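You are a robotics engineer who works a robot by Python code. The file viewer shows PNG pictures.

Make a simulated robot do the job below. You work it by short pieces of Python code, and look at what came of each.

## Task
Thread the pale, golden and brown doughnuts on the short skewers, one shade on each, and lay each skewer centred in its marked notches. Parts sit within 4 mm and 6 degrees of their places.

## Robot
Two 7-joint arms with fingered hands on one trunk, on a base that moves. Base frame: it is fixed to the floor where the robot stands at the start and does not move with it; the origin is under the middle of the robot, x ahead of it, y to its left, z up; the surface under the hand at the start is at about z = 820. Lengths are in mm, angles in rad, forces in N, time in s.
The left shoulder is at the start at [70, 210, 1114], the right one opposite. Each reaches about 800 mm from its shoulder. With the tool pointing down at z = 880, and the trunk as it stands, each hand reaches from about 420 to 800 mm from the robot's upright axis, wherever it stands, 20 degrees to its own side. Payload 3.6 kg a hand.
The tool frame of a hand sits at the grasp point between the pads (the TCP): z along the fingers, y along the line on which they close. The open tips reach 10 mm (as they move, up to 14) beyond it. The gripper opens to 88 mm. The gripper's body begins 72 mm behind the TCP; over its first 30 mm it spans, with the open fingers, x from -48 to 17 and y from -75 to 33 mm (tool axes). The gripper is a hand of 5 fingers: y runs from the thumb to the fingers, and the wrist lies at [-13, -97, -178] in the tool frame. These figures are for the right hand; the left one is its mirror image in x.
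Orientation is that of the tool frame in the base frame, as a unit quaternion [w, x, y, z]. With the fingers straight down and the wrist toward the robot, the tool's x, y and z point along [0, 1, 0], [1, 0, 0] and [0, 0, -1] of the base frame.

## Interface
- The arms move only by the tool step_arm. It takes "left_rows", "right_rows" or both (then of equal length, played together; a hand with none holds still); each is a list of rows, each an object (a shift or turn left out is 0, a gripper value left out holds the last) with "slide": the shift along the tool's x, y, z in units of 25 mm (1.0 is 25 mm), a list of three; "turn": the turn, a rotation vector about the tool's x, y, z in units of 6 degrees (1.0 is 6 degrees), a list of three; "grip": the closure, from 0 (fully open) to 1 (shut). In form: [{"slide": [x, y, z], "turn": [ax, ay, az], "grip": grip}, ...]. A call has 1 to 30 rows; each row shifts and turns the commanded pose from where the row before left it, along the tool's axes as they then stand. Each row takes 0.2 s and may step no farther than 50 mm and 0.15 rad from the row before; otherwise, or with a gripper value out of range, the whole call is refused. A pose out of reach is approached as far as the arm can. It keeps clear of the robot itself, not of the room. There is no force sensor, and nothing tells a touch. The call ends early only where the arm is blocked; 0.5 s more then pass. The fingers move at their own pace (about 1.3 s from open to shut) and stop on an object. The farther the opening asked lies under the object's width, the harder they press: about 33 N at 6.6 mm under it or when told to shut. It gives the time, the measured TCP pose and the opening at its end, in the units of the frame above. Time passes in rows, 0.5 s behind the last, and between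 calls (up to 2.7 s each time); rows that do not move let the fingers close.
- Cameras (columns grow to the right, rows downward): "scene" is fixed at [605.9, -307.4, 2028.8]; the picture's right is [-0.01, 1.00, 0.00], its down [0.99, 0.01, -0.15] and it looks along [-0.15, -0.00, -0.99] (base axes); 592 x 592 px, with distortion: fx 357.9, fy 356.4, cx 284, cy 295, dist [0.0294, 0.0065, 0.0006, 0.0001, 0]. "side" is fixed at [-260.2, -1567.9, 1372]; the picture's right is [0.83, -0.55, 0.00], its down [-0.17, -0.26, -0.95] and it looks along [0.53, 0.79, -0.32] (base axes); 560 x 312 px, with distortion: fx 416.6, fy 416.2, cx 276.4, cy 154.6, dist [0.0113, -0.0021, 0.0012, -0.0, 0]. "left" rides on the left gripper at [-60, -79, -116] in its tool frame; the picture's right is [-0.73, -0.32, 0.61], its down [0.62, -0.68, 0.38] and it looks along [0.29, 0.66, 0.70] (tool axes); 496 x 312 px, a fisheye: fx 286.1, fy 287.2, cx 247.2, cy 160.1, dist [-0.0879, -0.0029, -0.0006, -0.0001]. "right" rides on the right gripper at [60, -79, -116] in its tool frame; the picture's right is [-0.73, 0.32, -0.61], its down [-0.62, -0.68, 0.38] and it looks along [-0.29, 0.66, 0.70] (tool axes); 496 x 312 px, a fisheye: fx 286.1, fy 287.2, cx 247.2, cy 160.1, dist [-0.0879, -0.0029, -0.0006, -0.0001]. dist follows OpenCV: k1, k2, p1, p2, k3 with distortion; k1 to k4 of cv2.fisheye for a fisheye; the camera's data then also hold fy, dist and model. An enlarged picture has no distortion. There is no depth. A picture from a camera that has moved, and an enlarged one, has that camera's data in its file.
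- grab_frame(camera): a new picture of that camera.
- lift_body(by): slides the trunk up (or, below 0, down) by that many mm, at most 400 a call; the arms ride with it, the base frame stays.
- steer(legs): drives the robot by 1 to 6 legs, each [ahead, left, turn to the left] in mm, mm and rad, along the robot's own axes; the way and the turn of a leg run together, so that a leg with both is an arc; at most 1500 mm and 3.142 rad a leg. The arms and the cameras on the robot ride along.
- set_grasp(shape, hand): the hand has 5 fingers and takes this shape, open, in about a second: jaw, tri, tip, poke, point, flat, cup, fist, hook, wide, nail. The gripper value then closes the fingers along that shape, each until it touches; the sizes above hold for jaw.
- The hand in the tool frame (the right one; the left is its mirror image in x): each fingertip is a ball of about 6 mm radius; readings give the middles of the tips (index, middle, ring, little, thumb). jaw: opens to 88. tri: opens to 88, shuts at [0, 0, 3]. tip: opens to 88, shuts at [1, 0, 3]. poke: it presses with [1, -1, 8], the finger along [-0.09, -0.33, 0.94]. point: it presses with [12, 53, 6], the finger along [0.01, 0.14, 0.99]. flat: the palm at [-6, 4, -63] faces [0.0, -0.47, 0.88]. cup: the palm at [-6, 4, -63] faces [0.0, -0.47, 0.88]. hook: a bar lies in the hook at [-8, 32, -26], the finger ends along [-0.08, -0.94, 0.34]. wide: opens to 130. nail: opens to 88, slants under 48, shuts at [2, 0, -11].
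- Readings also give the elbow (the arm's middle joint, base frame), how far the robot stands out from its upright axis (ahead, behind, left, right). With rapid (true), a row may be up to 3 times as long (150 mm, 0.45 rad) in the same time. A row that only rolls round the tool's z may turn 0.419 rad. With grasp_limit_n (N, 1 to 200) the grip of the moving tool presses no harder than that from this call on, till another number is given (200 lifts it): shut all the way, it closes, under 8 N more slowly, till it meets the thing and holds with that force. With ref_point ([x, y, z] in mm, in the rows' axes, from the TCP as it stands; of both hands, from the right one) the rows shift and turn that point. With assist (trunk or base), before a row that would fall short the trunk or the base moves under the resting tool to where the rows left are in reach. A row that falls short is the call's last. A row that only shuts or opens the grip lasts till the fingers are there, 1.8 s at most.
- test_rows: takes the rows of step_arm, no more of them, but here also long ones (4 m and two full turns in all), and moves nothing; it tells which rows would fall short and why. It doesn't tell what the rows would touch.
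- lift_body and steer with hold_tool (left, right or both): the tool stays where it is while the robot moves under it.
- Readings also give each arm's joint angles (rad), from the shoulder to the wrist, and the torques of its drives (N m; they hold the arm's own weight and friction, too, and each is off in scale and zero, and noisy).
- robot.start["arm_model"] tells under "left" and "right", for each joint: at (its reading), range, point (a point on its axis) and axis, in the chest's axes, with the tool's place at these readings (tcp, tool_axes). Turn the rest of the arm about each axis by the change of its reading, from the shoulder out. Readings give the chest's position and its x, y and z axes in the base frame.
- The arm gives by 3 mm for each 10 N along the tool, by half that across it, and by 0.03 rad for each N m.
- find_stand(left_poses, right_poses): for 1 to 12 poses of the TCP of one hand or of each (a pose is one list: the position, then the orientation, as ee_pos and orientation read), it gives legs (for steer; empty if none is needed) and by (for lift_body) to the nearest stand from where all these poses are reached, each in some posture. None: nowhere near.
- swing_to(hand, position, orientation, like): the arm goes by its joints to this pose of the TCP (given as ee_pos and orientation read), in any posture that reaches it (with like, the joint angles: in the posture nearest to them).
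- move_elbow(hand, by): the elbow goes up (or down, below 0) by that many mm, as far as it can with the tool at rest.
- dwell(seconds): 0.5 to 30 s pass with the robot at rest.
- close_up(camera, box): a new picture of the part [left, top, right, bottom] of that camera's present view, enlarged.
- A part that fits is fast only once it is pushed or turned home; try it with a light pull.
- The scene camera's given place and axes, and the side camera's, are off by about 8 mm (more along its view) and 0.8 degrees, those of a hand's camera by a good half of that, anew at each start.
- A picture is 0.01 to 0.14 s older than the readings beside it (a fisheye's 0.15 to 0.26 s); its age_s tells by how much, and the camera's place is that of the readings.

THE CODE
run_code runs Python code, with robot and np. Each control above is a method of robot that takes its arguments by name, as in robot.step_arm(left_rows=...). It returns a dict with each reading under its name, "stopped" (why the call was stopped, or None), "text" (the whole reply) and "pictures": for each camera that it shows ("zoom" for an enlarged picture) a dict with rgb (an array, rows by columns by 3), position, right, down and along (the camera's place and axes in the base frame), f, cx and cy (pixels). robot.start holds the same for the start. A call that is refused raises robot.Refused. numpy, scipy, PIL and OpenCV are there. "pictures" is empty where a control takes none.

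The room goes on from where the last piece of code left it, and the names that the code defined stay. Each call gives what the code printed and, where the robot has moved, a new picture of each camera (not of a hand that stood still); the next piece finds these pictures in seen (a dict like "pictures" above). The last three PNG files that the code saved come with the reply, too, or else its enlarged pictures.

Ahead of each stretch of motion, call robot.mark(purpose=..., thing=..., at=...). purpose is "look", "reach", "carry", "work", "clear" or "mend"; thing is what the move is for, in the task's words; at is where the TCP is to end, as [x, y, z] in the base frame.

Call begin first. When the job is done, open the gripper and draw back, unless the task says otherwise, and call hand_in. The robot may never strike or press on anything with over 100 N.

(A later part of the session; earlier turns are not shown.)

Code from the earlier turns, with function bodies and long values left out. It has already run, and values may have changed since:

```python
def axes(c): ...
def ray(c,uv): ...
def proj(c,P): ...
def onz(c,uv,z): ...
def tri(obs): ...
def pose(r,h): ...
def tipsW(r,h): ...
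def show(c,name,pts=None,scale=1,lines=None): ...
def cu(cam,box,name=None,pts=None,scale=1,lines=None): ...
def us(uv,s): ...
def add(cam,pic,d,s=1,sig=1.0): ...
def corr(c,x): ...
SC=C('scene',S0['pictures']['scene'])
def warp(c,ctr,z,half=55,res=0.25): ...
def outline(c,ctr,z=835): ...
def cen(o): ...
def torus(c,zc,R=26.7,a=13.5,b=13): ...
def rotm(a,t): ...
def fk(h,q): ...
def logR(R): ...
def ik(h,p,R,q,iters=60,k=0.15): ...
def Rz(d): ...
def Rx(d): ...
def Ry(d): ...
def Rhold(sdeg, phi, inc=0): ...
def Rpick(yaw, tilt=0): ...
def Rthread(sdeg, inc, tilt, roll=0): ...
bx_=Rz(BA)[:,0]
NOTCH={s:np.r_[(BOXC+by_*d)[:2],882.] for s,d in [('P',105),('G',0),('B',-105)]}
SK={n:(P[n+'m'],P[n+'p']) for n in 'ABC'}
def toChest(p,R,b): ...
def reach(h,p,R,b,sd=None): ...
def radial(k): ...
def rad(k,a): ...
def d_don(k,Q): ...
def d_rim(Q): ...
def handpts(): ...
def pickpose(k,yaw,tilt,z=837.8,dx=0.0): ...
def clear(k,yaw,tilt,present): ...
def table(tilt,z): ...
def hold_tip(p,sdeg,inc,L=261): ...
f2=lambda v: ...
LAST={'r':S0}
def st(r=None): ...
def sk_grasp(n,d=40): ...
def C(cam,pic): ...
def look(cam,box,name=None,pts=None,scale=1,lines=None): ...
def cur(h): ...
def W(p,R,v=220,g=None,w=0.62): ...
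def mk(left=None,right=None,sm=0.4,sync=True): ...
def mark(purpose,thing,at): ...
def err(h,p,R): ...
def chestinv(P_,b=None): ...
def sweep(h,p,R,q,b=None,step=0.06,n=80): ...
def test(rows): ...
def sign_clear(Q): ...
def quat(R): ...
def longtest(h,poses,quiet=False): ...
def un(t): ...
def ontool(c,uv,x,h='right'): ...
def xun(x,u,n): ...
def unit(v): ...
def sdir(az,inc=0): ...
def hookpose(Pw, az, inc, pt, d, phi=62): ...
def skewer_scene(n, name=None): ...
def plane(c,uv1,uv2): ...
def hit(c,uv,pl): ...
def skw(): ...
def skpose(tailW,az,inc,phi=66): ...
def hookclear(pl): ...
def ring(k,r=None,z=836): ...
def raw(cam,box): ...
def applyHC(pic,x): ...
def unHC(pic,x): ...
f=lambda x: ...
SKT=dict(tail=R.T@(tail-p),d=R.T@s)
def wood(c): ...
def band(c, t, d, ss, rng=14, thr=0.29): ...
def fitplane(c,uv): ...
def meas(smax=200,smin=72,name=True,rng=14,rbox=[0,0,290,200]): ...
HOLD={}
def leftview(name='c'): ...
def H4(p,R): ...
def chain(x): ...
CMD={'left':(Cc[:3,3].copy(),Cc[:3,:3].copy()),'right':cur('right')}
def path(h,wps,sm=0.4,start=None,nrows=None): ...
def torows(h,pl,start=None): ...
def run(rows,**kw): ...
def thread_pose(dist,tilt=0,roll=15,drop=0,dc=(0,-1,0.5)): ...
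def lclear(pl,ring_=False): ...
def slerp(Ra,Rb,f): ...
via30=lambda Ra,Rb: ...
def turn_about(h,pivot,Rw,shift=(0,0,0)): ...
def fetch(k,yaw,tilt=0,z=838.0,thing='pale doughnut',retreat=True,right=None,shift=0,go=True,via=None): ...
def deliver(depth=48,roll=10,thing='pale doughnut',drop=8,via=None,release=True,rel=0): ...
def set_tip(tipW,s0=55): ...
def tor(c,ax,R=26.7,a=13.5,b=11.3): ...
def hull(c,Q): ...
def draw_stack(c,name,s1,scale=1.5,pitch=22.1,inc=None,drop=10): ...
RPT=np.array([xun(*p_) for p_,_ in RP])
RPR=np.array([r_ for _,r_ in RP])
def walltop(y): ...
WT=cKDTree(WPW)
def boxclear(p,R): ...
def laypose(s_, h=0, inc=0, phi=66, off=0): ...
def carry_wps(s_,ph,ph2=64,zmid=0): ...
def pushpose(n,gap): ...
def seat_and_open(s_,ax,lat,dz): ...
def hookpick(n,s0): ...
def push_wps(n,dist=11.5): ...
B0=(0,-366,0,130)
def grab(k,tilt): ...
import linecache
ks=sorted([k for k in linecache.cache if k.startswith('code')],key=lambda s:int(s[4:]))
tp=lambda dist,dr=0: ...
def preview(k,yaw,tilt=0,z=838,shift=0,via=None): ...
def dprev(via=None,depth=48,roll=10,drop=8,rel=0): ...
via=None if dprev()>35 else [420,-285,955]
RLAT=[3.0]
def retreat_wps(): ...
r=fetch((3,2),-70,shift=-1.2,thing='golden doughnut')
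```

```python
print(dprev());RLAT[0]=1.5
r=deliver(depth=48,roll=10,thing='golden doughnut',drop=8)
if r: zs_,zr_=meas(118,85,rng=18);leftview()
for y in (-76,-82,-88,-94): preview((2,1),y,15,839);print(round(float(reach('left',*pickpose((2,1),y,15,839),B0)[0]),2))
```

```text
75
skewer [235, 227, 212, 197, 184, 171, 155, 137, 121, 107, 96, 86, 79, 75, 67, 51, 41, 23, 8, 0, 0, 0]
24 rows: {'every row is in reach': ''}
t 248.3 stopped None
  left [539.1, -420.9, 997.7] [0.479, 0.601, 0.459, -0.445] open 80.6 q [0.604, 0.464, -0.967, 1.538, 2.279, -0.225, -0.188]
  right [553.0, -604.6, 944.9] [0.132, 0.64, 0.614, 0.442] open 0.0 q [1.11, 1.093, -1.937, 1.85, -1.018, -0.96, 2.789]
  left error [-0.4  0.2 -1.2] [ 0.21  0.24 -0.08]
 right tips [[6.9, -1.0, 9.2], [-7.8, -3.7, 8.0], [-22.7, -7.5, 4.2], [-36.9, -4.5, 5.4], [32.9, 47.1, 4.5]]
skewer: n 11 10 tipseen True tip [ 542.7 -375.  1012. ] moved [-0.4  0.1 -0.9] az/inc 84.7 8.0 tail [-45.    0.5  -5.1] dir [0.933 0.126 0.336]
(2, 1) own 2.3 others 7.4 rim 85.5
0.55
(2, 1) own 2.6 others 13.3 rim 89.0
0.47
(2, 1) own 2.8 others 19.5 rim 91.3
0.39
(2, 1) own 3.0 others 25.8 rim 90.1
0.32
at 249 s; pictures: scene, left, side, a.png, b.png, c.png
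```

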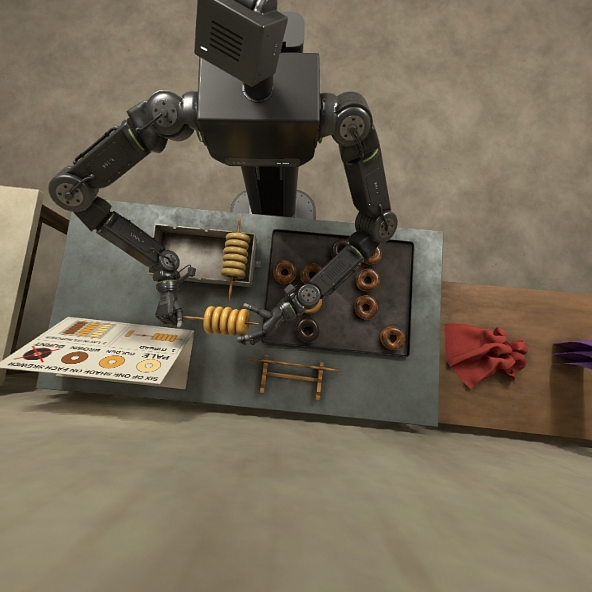

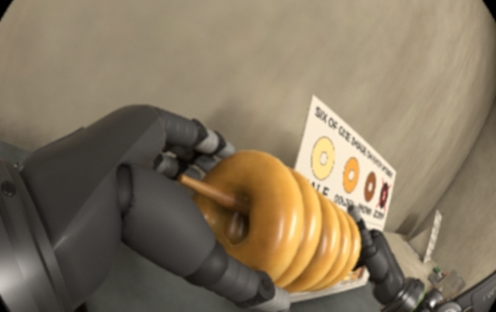

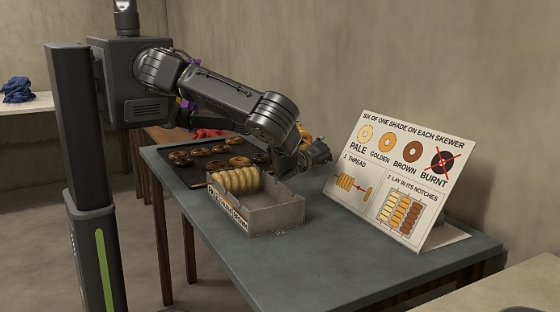

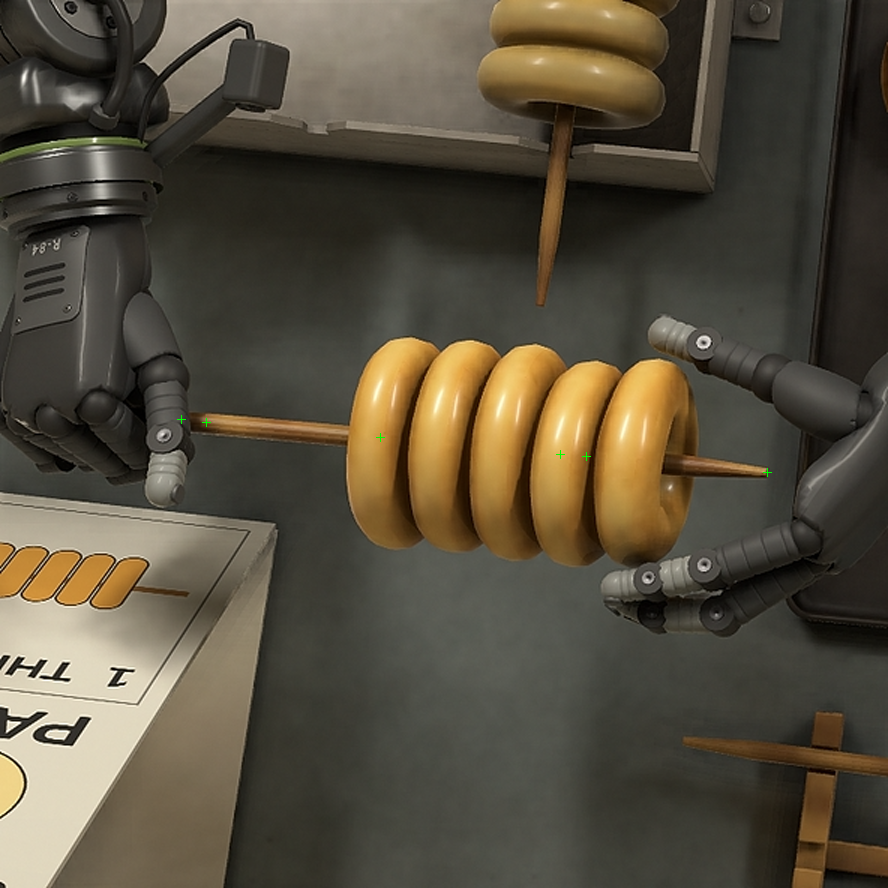

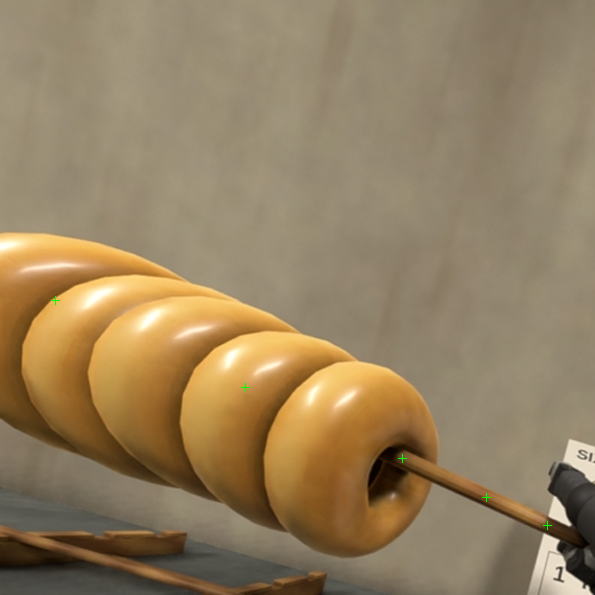

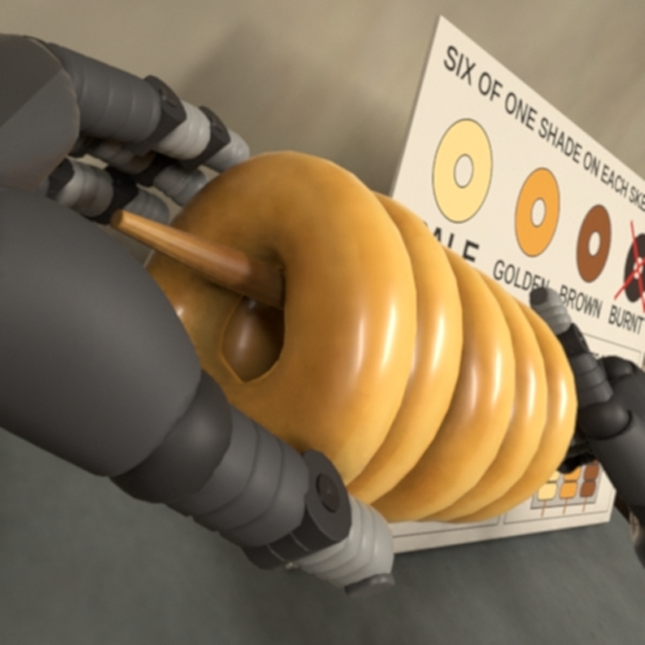

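```python
r=fetch((2,1),-82,tilt=15,z=840,thing='golden doughnut')
if r: zs_,zr_=meas(118,85,rng=18);leftview()
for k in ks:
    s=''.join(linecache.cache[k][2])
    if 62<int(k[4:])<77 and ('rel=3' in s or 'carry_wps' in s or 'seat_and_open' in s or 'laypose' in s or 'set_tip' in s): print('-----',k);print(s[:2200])
```

```text
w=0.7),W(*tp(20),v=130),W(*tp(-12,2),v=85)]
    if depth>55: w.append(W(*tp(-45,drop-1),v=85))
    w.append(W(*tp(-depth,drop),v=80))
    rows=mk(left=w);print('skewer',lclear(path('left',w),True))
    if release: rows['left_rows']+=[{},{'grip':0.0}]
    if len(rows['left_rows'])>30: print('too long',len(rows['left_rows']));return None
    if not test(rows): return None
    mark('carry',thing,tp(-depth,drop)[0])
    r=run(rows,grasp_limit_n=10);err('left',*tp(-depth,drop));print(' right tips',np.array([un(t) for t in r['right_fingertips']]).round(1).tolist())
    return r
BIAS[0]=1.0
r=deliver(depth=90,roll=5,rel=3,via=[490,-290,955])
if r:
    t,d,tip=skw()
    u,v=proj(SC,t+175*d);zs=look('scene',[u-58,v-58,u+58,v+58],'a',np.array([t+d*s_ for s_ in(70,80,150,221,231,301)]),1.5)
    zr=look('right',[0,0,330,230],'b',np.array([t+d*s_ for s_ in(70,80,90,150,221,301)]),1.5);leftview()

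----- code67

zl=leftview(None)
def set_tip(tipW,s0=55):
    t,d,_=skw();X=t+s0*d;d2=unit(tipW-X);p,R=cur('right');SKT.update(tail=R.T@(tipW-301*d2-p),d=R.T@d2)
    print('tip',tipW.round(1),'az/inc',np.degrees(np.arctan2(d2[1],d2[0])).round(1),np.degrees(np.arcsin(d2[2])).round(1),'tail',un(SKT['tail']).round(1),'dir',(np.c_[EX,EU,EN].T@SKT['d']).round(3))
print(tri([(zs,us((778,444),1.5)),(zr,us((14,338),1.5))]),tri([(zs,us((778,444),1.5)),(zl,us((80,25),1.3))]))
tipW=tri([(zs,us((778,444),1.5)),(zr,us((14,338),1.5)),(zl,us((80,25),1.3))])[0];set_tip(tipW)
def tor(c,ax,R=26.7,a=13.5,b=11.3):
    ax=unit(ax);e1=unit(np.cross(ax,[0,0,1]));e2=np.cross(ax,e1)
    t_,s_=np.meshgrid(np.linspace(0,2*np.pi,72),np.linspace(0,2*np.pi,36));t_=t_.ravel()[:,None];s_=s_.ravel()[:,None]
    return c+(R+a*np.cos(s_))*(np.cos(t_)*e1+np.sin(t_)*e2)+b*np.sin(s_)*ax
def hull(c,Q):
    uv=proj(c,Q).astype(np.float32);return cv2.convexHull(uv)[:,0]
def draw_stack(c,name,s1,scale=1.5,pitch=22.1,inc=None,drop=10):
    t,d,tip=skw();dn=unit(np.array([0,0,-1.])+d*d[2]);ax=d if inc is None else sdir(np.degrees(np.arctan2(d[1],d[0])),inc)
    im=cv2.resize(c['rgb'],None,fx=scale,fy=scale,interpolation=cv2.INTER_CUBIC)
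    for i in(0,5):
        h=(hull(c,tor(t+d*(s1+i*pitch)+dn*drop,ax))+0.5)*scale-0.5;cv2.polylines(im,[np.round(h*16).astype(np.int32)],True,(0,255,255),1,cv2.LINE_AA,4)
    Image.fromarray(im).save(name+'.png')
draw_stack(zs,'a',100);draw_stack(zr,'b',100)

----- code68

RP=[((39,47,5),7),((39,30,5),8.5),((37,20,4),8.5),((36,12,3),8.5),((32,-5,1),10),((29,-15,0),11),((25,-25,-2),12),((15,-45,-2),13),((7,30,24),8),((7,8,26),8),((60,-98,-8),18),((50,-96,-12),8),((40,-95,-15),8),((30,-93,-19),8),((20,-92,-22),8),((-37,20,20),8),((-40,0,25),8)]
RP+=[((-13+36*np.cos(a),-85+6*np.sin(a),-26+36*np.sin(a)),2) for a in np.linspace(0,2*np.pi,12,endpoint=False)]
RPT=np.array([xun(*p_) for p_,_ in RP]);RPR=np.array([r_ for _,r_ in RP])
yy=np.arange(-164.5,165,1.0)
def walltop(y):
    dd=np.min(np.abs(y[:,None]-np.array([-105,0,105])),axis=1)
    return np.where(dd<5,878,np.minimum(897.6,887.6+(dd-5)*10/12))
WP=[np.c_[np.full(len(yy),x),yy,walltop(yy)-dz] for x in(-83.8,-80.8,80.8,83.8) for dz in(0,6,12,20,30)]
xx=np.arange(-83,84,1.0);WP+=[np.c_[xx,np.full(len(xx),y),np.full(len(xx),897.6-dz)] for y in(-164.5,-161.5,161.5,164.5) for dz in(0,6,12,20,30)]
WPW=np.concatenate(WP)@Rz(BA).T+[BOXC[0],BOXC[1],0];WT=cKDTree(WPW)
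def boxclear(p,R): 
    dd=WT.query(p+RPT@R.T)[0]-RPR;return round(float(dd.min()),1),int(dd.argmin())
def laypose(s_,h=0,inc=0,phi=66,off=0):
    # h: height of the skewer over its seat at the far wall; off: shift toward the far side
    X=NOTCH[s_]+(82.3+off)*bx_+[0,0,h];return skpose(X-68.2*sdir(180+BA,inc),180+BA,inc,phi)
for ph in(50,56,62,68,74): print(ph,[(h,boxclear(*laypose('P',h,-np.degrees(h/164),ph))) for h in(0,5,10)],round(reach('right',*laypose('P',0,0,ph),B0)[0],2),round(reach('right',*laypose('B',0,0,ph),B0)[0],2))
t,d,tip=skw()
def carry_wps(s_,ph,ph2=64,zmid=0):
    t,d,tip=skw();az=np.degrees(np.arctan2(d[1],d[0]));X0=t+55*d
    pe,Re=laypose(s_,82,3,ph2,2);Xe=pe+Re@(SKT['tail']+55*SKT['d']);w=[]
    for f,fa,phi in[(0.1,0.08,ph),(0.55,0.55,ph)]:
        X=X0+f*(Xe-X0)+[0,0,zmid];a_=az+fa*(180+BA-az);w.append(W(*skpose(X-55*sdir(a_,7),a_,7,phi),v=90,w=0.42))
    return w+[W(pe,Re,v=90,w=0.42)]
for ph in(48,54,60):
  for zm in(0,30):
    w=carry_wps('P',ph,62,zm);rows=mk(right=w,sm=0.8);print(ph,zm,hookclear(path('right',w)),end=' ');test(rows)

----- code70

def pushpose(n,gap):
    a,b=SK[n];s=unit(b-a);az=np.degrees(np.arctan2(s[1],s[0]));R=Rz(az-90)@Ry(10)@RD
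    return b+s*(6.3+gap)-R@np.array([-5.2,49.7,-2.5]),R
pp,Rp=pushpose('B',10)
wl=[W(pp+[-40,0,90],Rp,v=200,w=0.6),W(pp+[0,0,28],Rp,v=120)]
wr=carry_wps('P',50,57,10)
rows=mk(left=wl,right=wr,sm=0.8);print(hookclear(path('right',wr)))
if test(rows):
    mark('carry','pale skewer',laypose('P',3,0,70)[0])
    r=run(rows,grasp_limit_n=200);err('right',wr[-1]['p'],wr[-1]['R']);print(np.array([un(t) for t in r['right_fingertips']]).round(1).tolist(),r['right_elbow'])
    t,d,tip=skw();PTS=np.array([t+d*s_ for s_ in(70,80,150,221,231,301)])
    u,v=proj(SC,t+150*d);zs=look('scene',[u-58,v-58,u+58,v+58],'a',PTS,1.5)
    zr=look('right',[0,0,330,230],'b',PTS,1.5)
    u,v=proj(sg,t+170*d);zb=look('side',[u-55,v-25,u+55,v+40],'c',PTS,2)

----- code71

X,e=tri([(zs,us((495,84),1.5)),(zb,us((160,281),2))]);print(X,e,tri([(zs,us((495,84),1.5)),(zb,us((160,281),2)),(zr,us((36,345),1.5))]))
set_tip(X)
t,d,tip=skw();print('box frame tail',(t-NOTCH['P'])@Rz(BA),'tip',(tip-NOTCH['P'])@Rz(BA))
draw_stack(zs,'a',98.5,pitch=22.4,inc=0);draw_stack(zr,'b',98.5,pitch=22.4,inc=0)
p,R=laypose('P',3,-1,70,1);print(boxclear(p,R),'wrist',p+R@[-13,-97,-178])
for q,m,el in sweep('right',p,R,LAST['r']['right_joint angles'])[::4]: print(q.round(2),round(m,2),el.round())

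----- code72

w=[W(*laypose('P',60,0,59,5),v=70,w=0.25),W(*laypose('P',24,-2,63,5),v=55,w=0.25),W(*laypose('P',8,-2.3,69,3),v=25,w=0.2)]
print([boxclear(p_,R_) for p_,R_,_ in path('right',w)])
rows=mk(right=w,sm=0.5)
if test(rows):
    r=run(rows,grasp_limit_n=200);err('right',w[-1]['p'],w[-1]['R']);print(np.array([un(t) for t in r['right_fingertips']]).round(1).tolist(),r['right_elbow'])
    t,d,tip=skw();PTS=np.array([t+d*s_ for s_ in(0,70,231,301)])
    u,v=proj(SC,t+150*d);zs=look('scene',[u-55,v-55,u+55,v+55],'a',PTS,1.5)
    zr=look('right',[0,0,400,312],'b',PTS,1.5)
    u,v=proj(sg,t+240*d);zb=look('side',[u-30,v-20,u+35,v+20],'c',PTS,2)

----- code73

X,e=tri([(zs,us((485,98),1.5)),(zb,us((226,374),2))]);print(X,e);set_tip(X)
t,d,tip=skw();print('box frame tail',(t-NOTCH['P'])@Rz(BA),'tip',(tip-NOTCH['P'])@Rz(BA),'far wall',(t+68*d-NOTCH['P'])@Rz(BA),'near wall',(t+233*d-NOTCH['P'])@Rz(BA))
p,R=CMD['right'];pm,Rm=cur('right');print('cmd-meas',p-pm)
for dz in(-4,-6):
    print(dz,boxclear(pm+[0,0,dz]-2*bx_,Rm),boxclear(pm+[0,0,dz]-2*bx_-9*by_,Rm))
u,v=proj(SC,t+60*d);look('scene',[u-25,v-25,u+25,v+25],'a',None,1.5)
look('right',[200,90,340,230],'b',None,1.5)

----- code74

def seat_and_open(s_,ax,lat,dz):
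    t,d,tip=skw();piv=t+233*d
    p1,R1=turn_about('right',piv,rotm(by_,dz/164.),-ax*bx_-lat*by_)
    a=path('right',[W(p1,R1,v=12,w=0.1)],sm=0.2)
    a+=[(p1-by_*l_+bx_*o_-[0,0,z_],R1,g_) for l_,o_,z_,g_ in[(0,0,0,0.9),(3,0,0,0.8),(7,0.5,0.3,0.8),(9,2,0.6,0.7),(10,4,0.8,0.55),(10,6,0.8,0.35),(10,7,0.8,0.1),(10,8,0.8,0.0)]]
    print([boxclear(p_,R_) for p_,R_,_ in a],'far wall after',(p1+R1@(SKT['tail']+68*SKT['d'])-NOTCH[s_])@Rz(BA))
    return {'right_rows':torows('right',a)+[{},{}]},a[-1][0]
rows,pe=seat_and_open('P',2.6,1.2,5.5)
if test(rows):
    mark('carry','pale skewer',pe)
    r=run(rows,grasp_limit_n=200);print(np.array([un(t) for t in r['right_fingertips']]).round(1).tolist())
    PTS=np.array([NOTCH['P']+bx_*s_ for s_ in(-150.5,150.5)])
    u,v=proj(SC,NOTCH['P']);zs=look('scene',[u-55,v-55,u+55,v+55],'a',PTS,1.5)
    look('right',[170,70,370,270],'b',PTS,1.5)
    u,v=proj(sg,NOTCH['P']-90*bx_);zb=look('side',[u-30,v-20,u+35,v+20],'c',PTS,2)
at 257 s; pictures: scene, left, side, a.png, b.png, c.png
```

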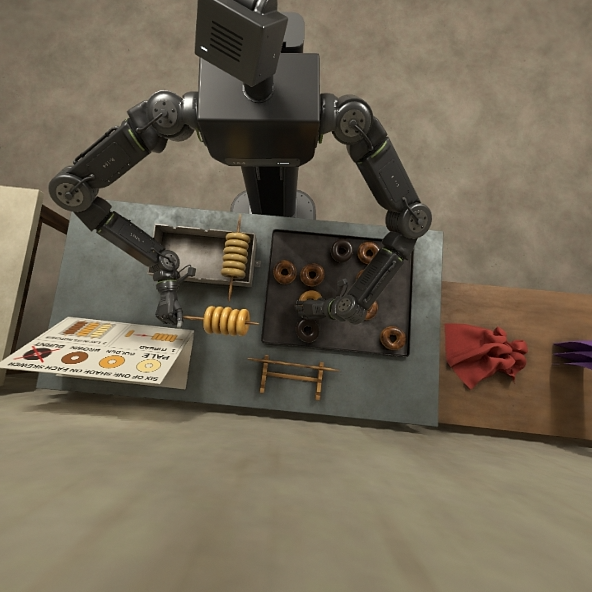

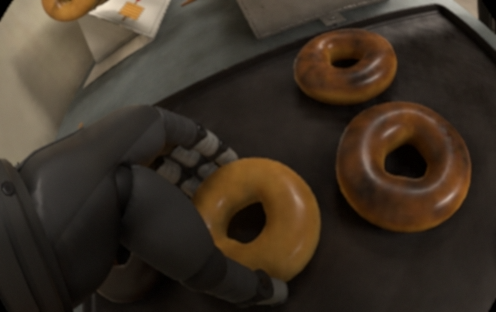

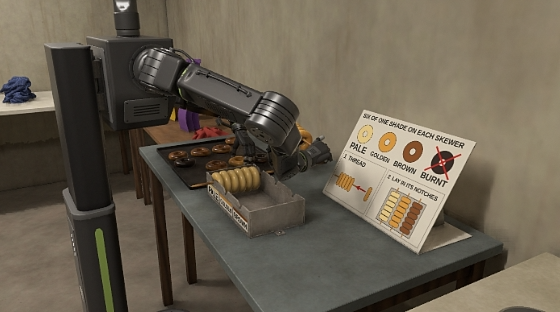

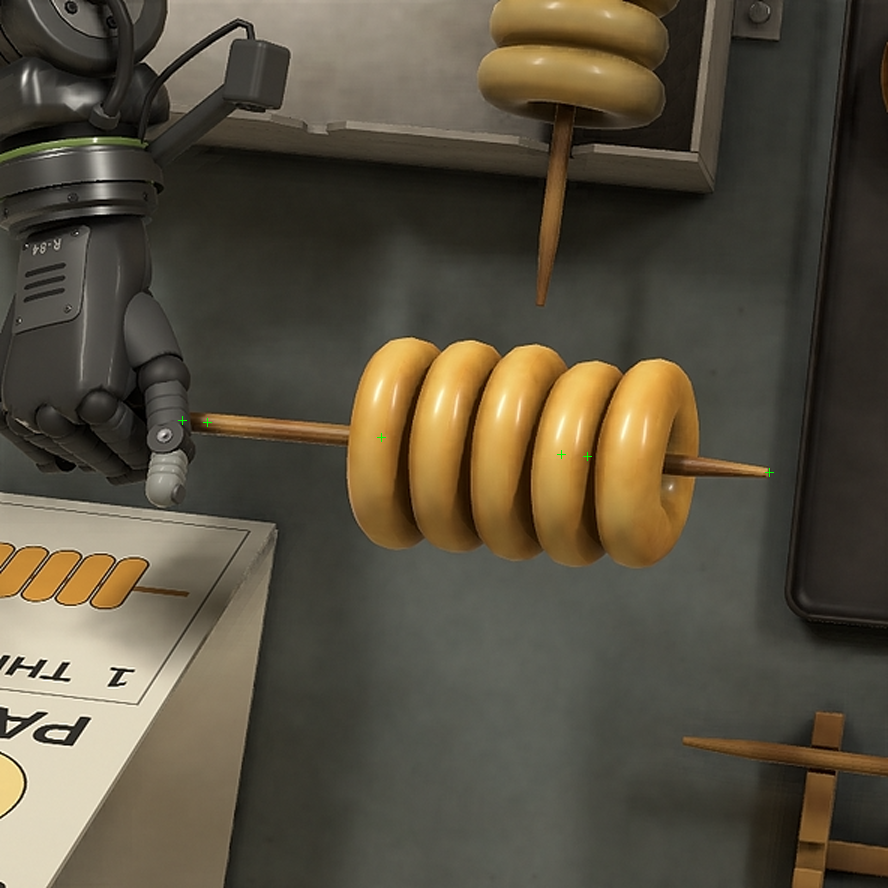

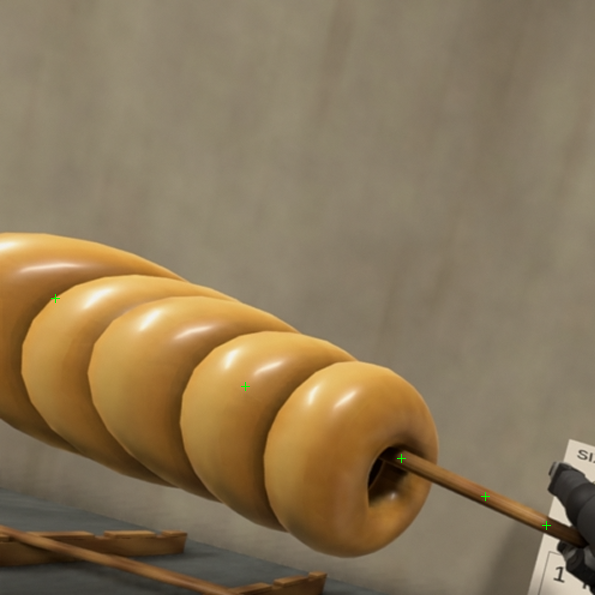

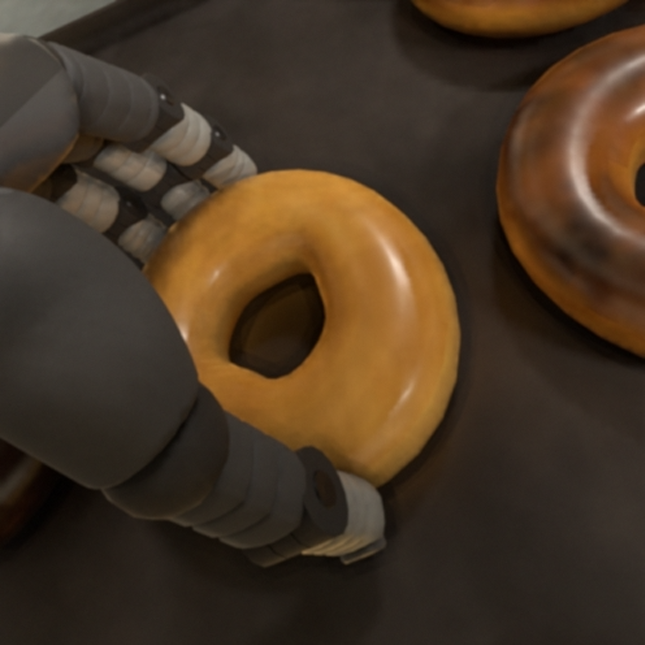

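```python
print(HOLD['dc'],LAST['r']['left_fingertips'],skw()[2]);print(dprev(roll=5,rel=3),dprev([490,-270,955],roll=5,rel=3))
via=None if dprev(roll=5,rel=3)>35 else [490,-270,955]
r=deliver(depth=93,roll=5,rel=3,thing='golden doughnut',via=via)
if r:
    t,d,tip=skw()
    u_,v_=proj(SC,t+175*d);zs=look('scene',[u_-58,v_-58,u_+58,v_+58],'a',np.array([t+d*s_ for s_ in(70,80,150,221,231,301)]),1.5)
    zr=look('right',[0,0,330,230],'b',np.array([t+d*s_ for s_ in(70,80,90,150,221,301)]),1.5);zl=leftview()
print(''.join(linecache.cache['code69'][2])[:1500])
```

```text
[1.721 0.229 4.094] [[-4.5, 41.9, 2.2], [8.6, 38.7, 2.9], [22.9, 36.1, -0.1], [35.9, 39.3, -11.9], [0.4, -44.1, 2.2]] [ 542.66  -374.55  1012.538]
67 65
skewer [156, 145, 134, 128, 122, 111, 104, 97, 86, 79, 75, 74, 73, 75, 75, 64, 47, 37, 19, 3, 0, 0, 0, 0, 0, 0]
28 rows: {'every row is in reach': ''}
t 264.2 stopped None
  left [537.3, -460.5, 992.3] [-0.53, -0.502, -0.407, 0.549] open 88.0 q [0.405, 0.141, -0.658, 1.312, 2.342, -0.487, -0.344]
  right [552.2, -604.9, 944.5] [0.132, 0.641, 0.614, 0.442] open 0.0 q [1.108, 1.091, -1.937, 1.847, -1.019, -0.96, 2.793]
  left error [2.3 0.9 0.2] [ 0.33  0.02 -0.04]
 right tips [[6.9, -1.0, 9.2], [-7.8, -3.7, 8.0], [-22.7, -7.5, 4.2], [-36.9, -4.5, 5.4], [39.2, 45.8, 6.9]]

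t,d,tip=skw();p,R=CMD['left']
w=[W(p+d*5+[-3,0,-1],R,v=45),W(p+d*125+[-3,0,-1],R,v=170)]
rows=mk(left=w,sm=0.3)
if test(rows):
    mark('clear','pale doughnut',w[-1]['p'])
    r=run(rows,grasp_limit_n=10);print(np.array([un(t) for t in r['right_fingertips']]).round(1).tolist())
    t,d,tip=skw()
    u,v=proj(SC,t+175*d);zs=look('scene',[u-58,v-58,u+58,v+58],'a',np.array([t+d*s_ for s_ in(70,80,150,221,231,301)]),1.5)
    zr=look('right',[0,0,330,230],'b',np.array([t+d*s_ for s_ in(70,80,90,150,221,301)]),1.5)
at 264 s; pictures: scene, left, side, a.png, b.png, c.png
```

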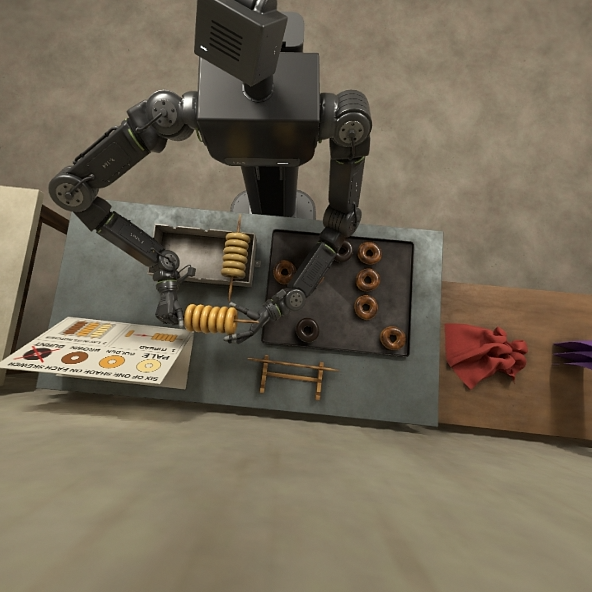

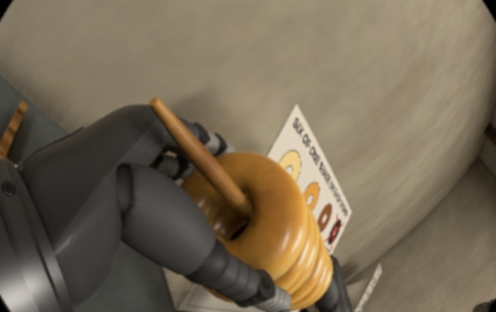

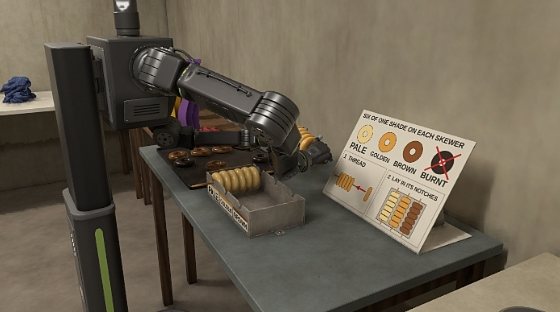

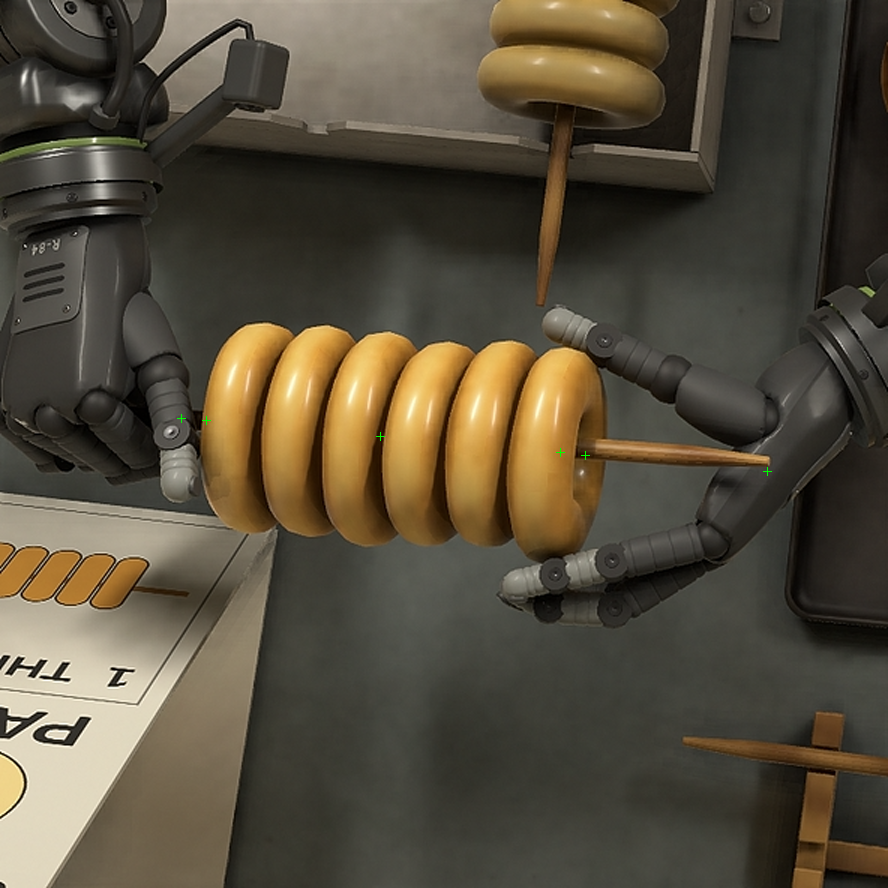

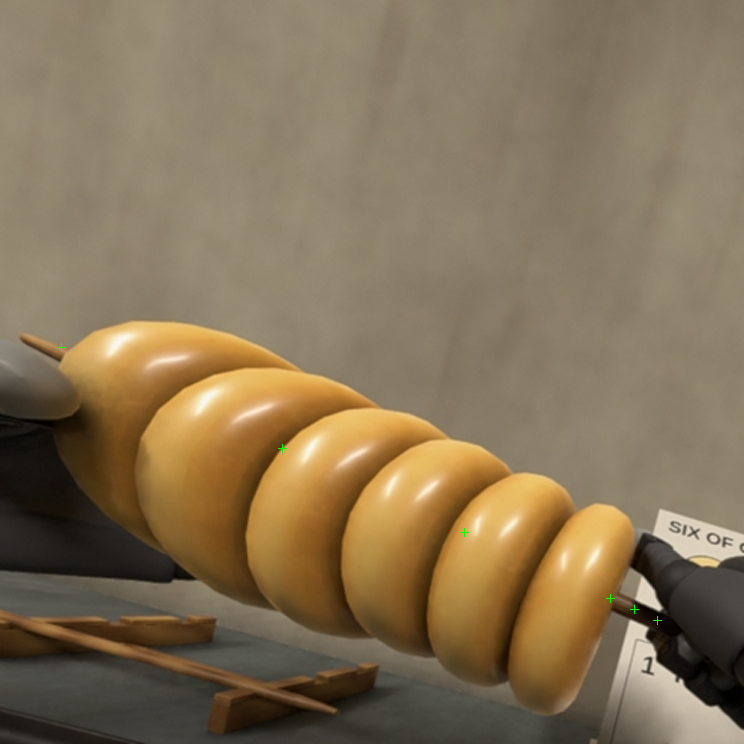

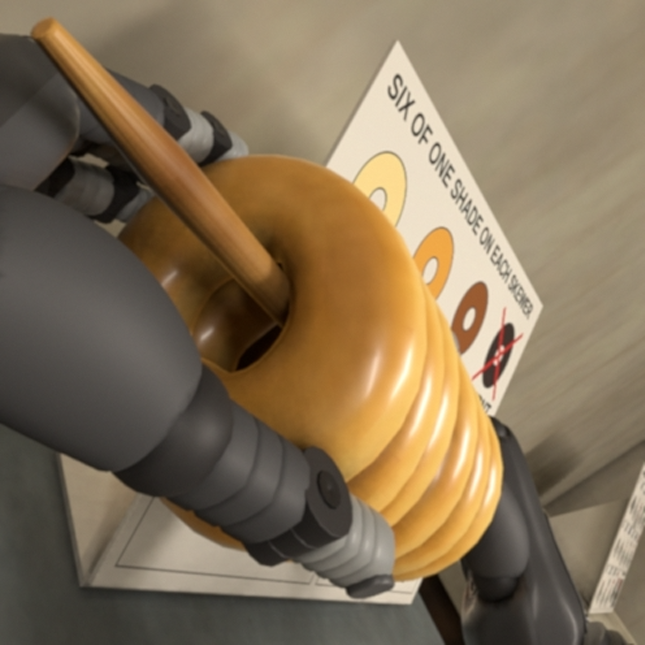

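```python
obs=[(zs,us((770,460.5),1.5)),(zr,us((19,337),1.5)),(zl,us((42,25),1.3))]
print(tri(obs[:2]),tri([obs[0],obs[2]]));tipW=tri(obs)[0];set_tip(tipW)
draw_stack(zs,'a',95,pitch=23.5);draw_stack(zr,'b',95,pitch=23.5)
```

```text
(array([ 537.085, -373.719, 1009.388]), [1.1, 1.1]) (array([ 538.385, -373.842, 1011.056]), [0.4, 0.4])
tip [ 537.5 -373.3 1010.4] az/inc 85.8 7.7 tail [-43.8   1.7  -4.5] dir [0.936 0.105 0.336]
at 264 s; pictures: a.png, b.png
```

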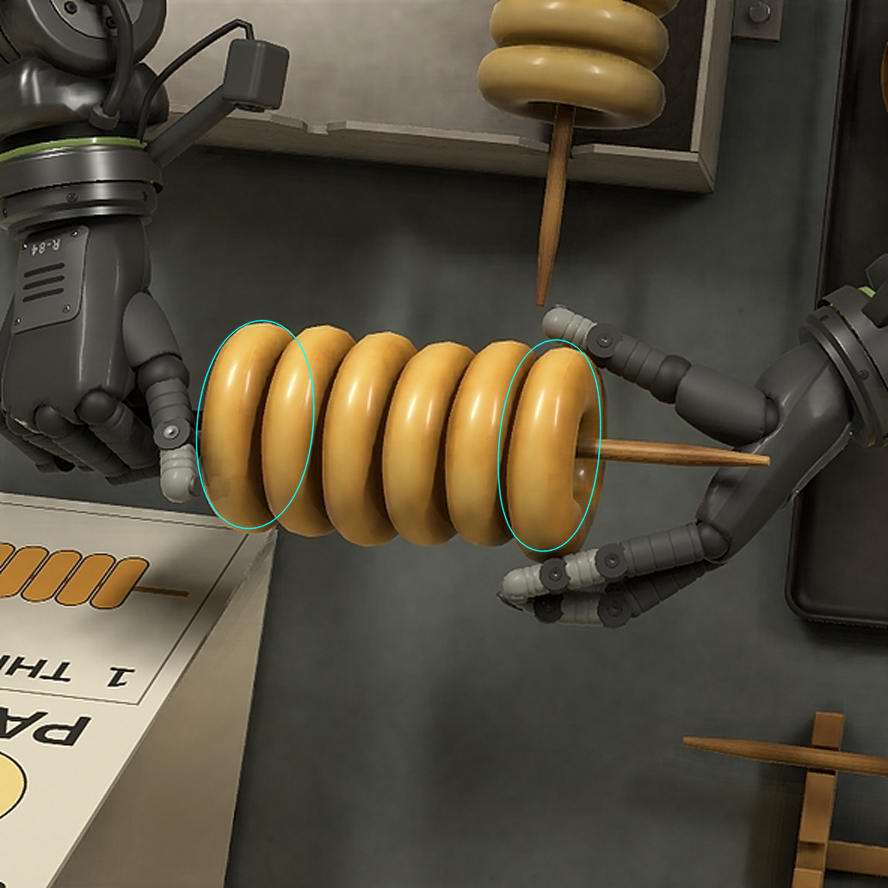

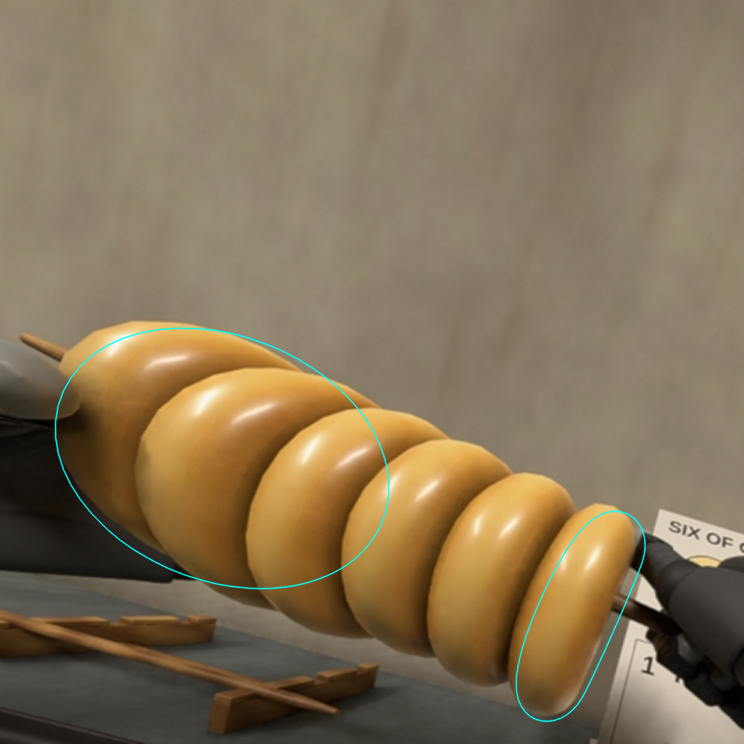

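```python
u_,v_=proj(SC,(SK['A'][0]+SK['A'][1])/2);zA=look('scene',[u_-50,v_-50,u_+50,v_+50],'a',np.array(SK['A']),2)
print(proj(zA,np.array(SK['A']))*2+0.5)
```

```text
[[  43.124  528.161]
 [1134.574  658.289]]
at 264 s; pictures: a.png
```

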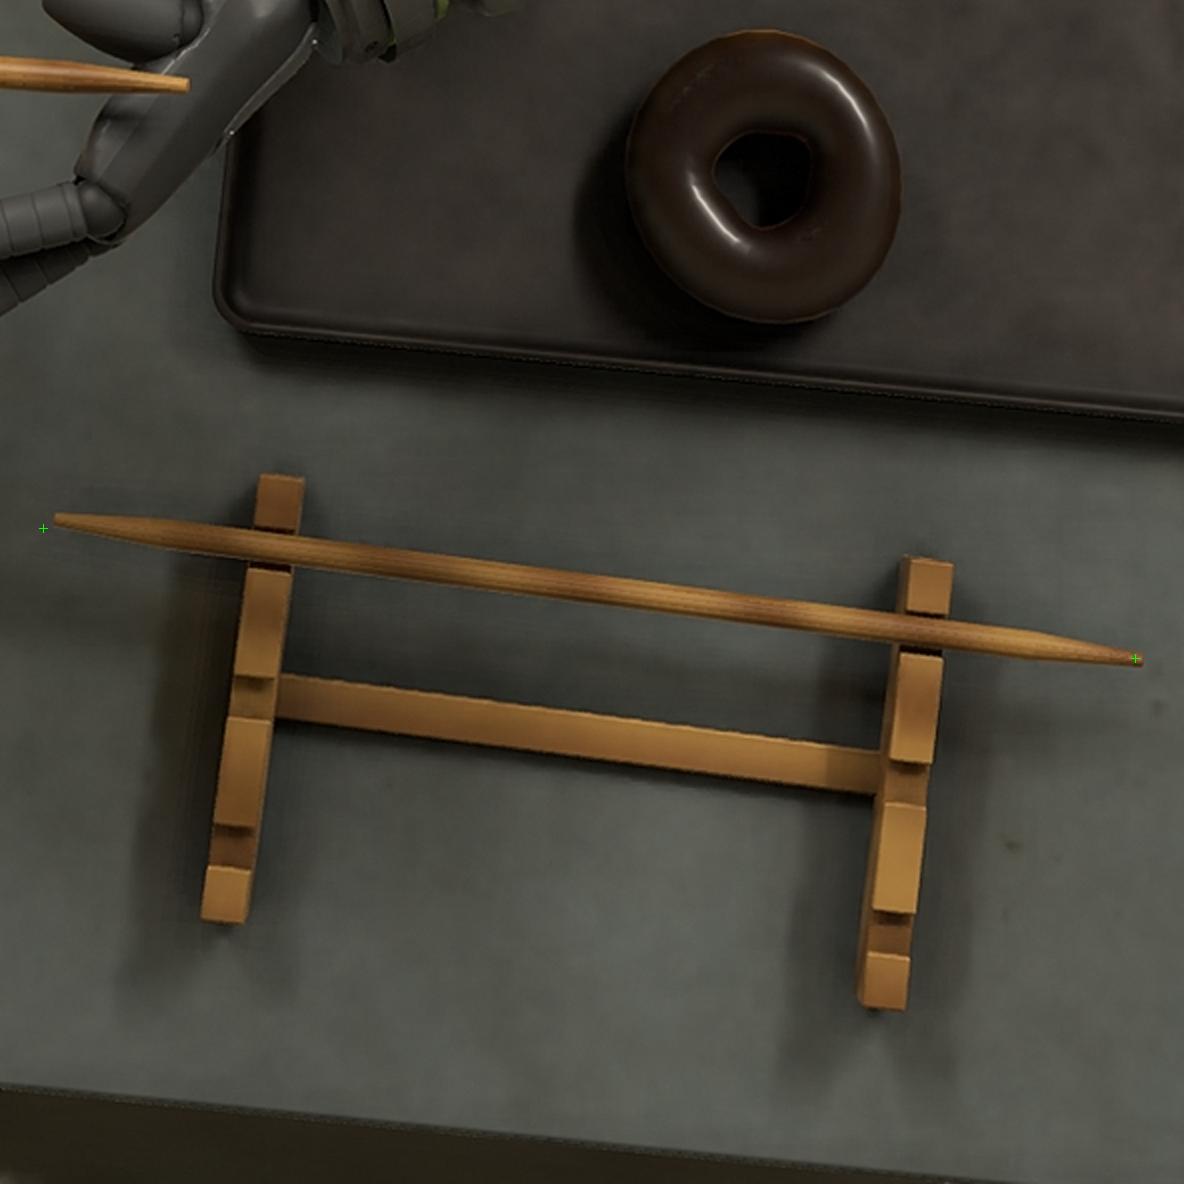

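```python
a_=onz(zA,us((54,519),2),845.5);b_=onz(zA,us((1143,661),2),845.5);print(a_,b_,np.linalg.norm(b_-a_))
SK['A']=(a_,b_)
t,d,tip=skw();p,R=CMD['left']
pp,Rp=pushpose('A',8);adj=np.array([2.5,-0.3,0])
hov=pp+adj+[0,0,40]
w=[W(p+d*5+[-1,0,-1],R,v=45),W(p+d*122+[-1,0,-1],R,v=170),W(p+d*175+[0,0,-12],slerp(R,Rp,0.15),v=200),W(hov+[-25,0,45],Rp,v=220,w=0.65),W(hov,Rp,v=150)]
rows=mk(left=w,sm=0.4);print(lclear(path('left',w)))
if test(rows):
    mark('clear','golden doughnut',hov)
    r=run(rows,grasp_limit_n=10);err('left',hov,Rp);print(np.array([un(t_) for t_ in r['right_fingertips']]).round(1).tolist())
    t,d,tip=skw()
    u_,v_=proj(SC,t+175*d);zs=look('scene',[u_-58,v_-58,u_+58,v_+58]);zr=look('right',[0,0,330,230])
    draw_stack(zs,'a',97.5,pitch=23.6);show(zr,'b',np.array([tip]),1.5);print((proj(zs,tip)+0.5)*1.5)
```

```text
[ 646.201 -420.552  845.5  ] [ 682.978 -121.622  845.5  ] 301.18375523352097
[0, 1, 1, 21, 49, 74, 92, 108, 123, 140, 155, 172, 188, 205, 221, 230, 227, 223, 219, 216, 215, 215]
22 rows: {'every row is in reach': ''}
t 269.2 stopped None
  left [637.0, -96.5, 891.1] [-0.067, 0.745, 0.661, -0.059] open 88.0 q [1.161, 0.698, -1.379, 1.154, 1.127, -0.937, 0.412]
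  right [552.2, -604.5, 944.6] [0.132, 0.641, 0.614, 0.442] open 0.0 q [1.108, 1.093, -1.937, 1.85, -1.019, -0.96, 2.791]
  left error [-1.9  0.  -0.6] [0.07 0.24 0.17]
[[6.9, -1.0, 9.2], [-7.8, -3.7, 8.0], [-22.7, -7.5, 4.2], [-36.9, -4.5, 5.4], [39.2, 45.8, 6.9]]
[766.866 466.98 ]
at 269 s; pictures: scene, left, side, a.png, b.png
```

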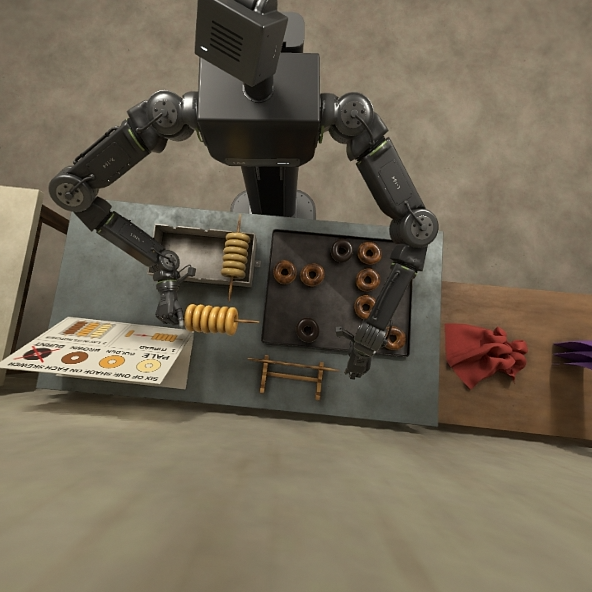

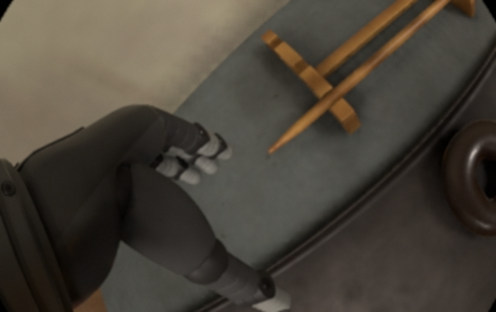

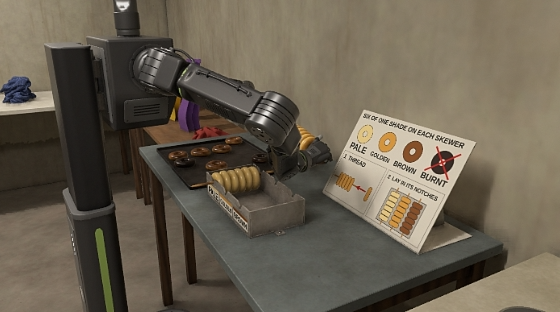

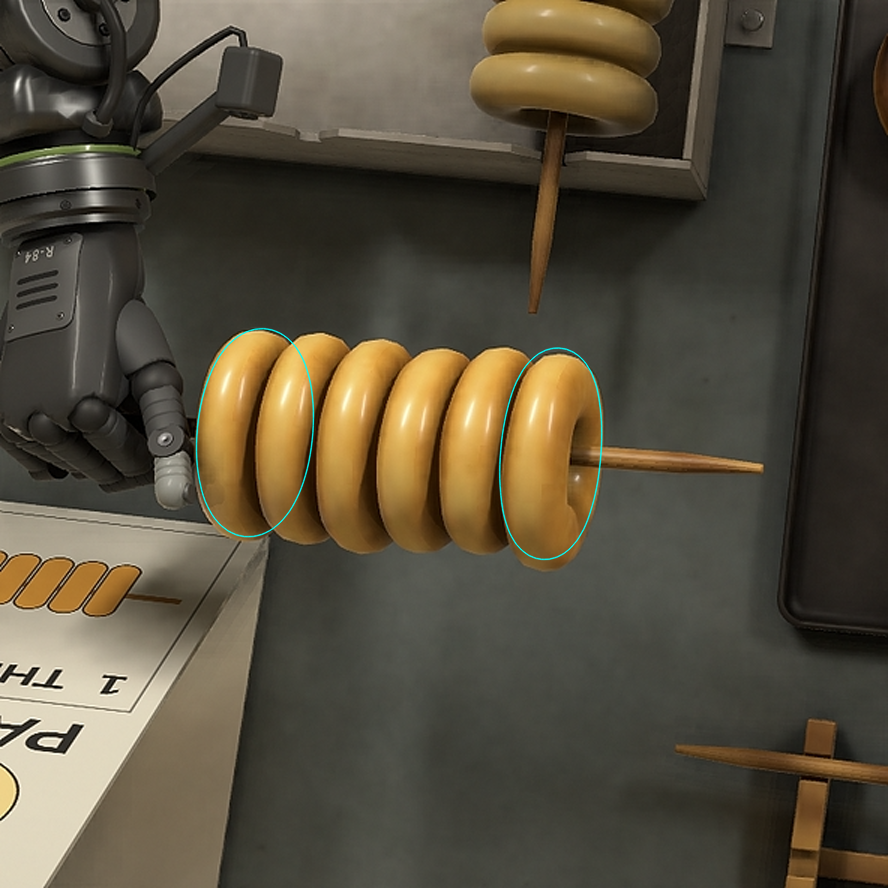

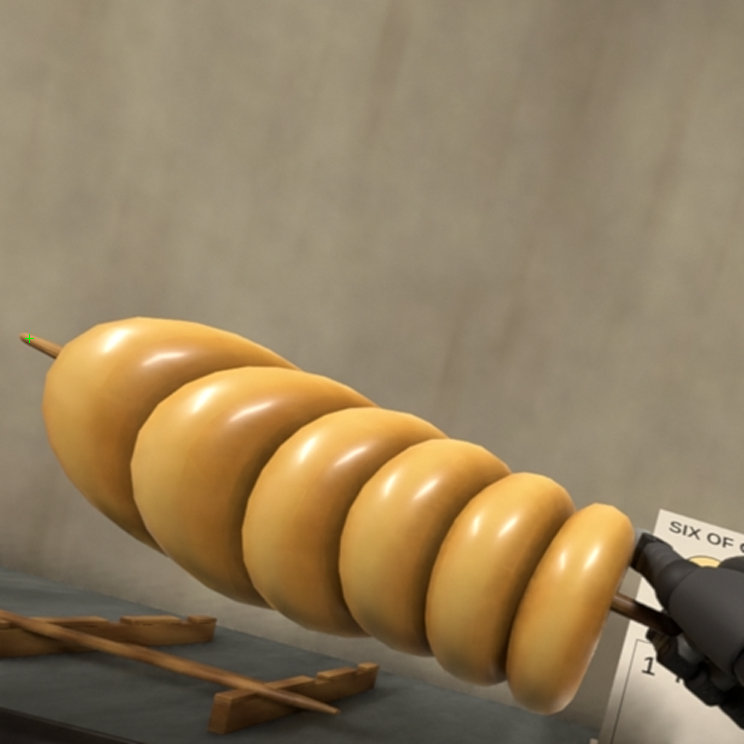

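```python
def rowclear(pl,others):
    out=[]
    for p,R,_ in pl:
        t_=p+R@SKT['tail'];d_=R@SKT['d'];Q=t_+np.outer(np.linspace(97,216,14),d_)-[0,0,10];m=999
        H=p+RPT@R.T
        for s_ in others:
            O=NOTCH[s_]+np.outer(np.linspace(-67,55,14),bx_)-[0,0,10]
            m=min(m,np.linalg.norm(Q[:,None]-O[None],axis=2).min()-82,(np.linalg.norm(H[:,None]-O[None],axis=2).min(1)-RPR).min()-41)
        a=np.linspace(0,2*np.pi,16,endpoint=False);e1=unit(np.cross(d_,[0,0,1]));e2=np.cross(d_,e1)
        ring=(Q[:,None]+30*(np.cos(a)[:,None]*e1+np.sin(a)[:,None]*e2)[None]).reshape(-1,3)
        out.append((int(m),int(WT.query(ring)[0].min()-11)))
    return out
for ph,ph2,zm in((50,57,10),(50,59,20)):
    wr=carry_wps('G',ph,ph2,zm);pl=path('right',wr,0.8);print(hookclear(pl),rowclear(pl,'P'));test(mk(right=wr,sm=0.8))
print(longtest('right',[(w_['p'],w_['R']) for w_ in wr]+[laypose('G',60,0,59,5),laypose('G',24,-2,63,5),laypose('G',8,-2.3,69,3),laypose('G',0,0,69,0)]))
for q,m,el in sweep('right',*laypose('G',3,-1,69,1),[1.2,0.6,-1.9,2.2,-1.0,-1.2,2.0])[::5]: print(q.round(2),round(m,2),el.round())
```

```text
('sign', np.float64(66.0), 'zmin', np.float64(931.0)) [(97, 110), (101, 108), (102, 105), (93, 95), (82, 84), (71, 74), (60, 64), (51, 58), (44, 53), (39, 49), (36, 46), (35, 43), (34, 40), (33, 37), (32, 33), (32, 30), (33, 28), (36, 26), (39, 25), (44, 25), (49, 26), (52, 28), (52, 29), (52, 29)]
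24 rows: {'every row is in reach': ''}
('sign', np.float64(66.0), 'zmin', np.float64(931.0)) [(98, 111), (103, 110), (105, 107), (98, 100), (89, 91), (79, 82), (69, 73), (60, 67), (53, 63), (48, 59), (46, 56), (44, 52), (43, 49), (41, 45), (40, 41), (38, 37), (38, 33), (39, 31), (42, 28), (45, 27), (49, 27), (52, 28), (52, 29), (52, 29)]
24 rows: {'every row is in reach': ''}
ok
at 269 s; pictures: scene, side
```

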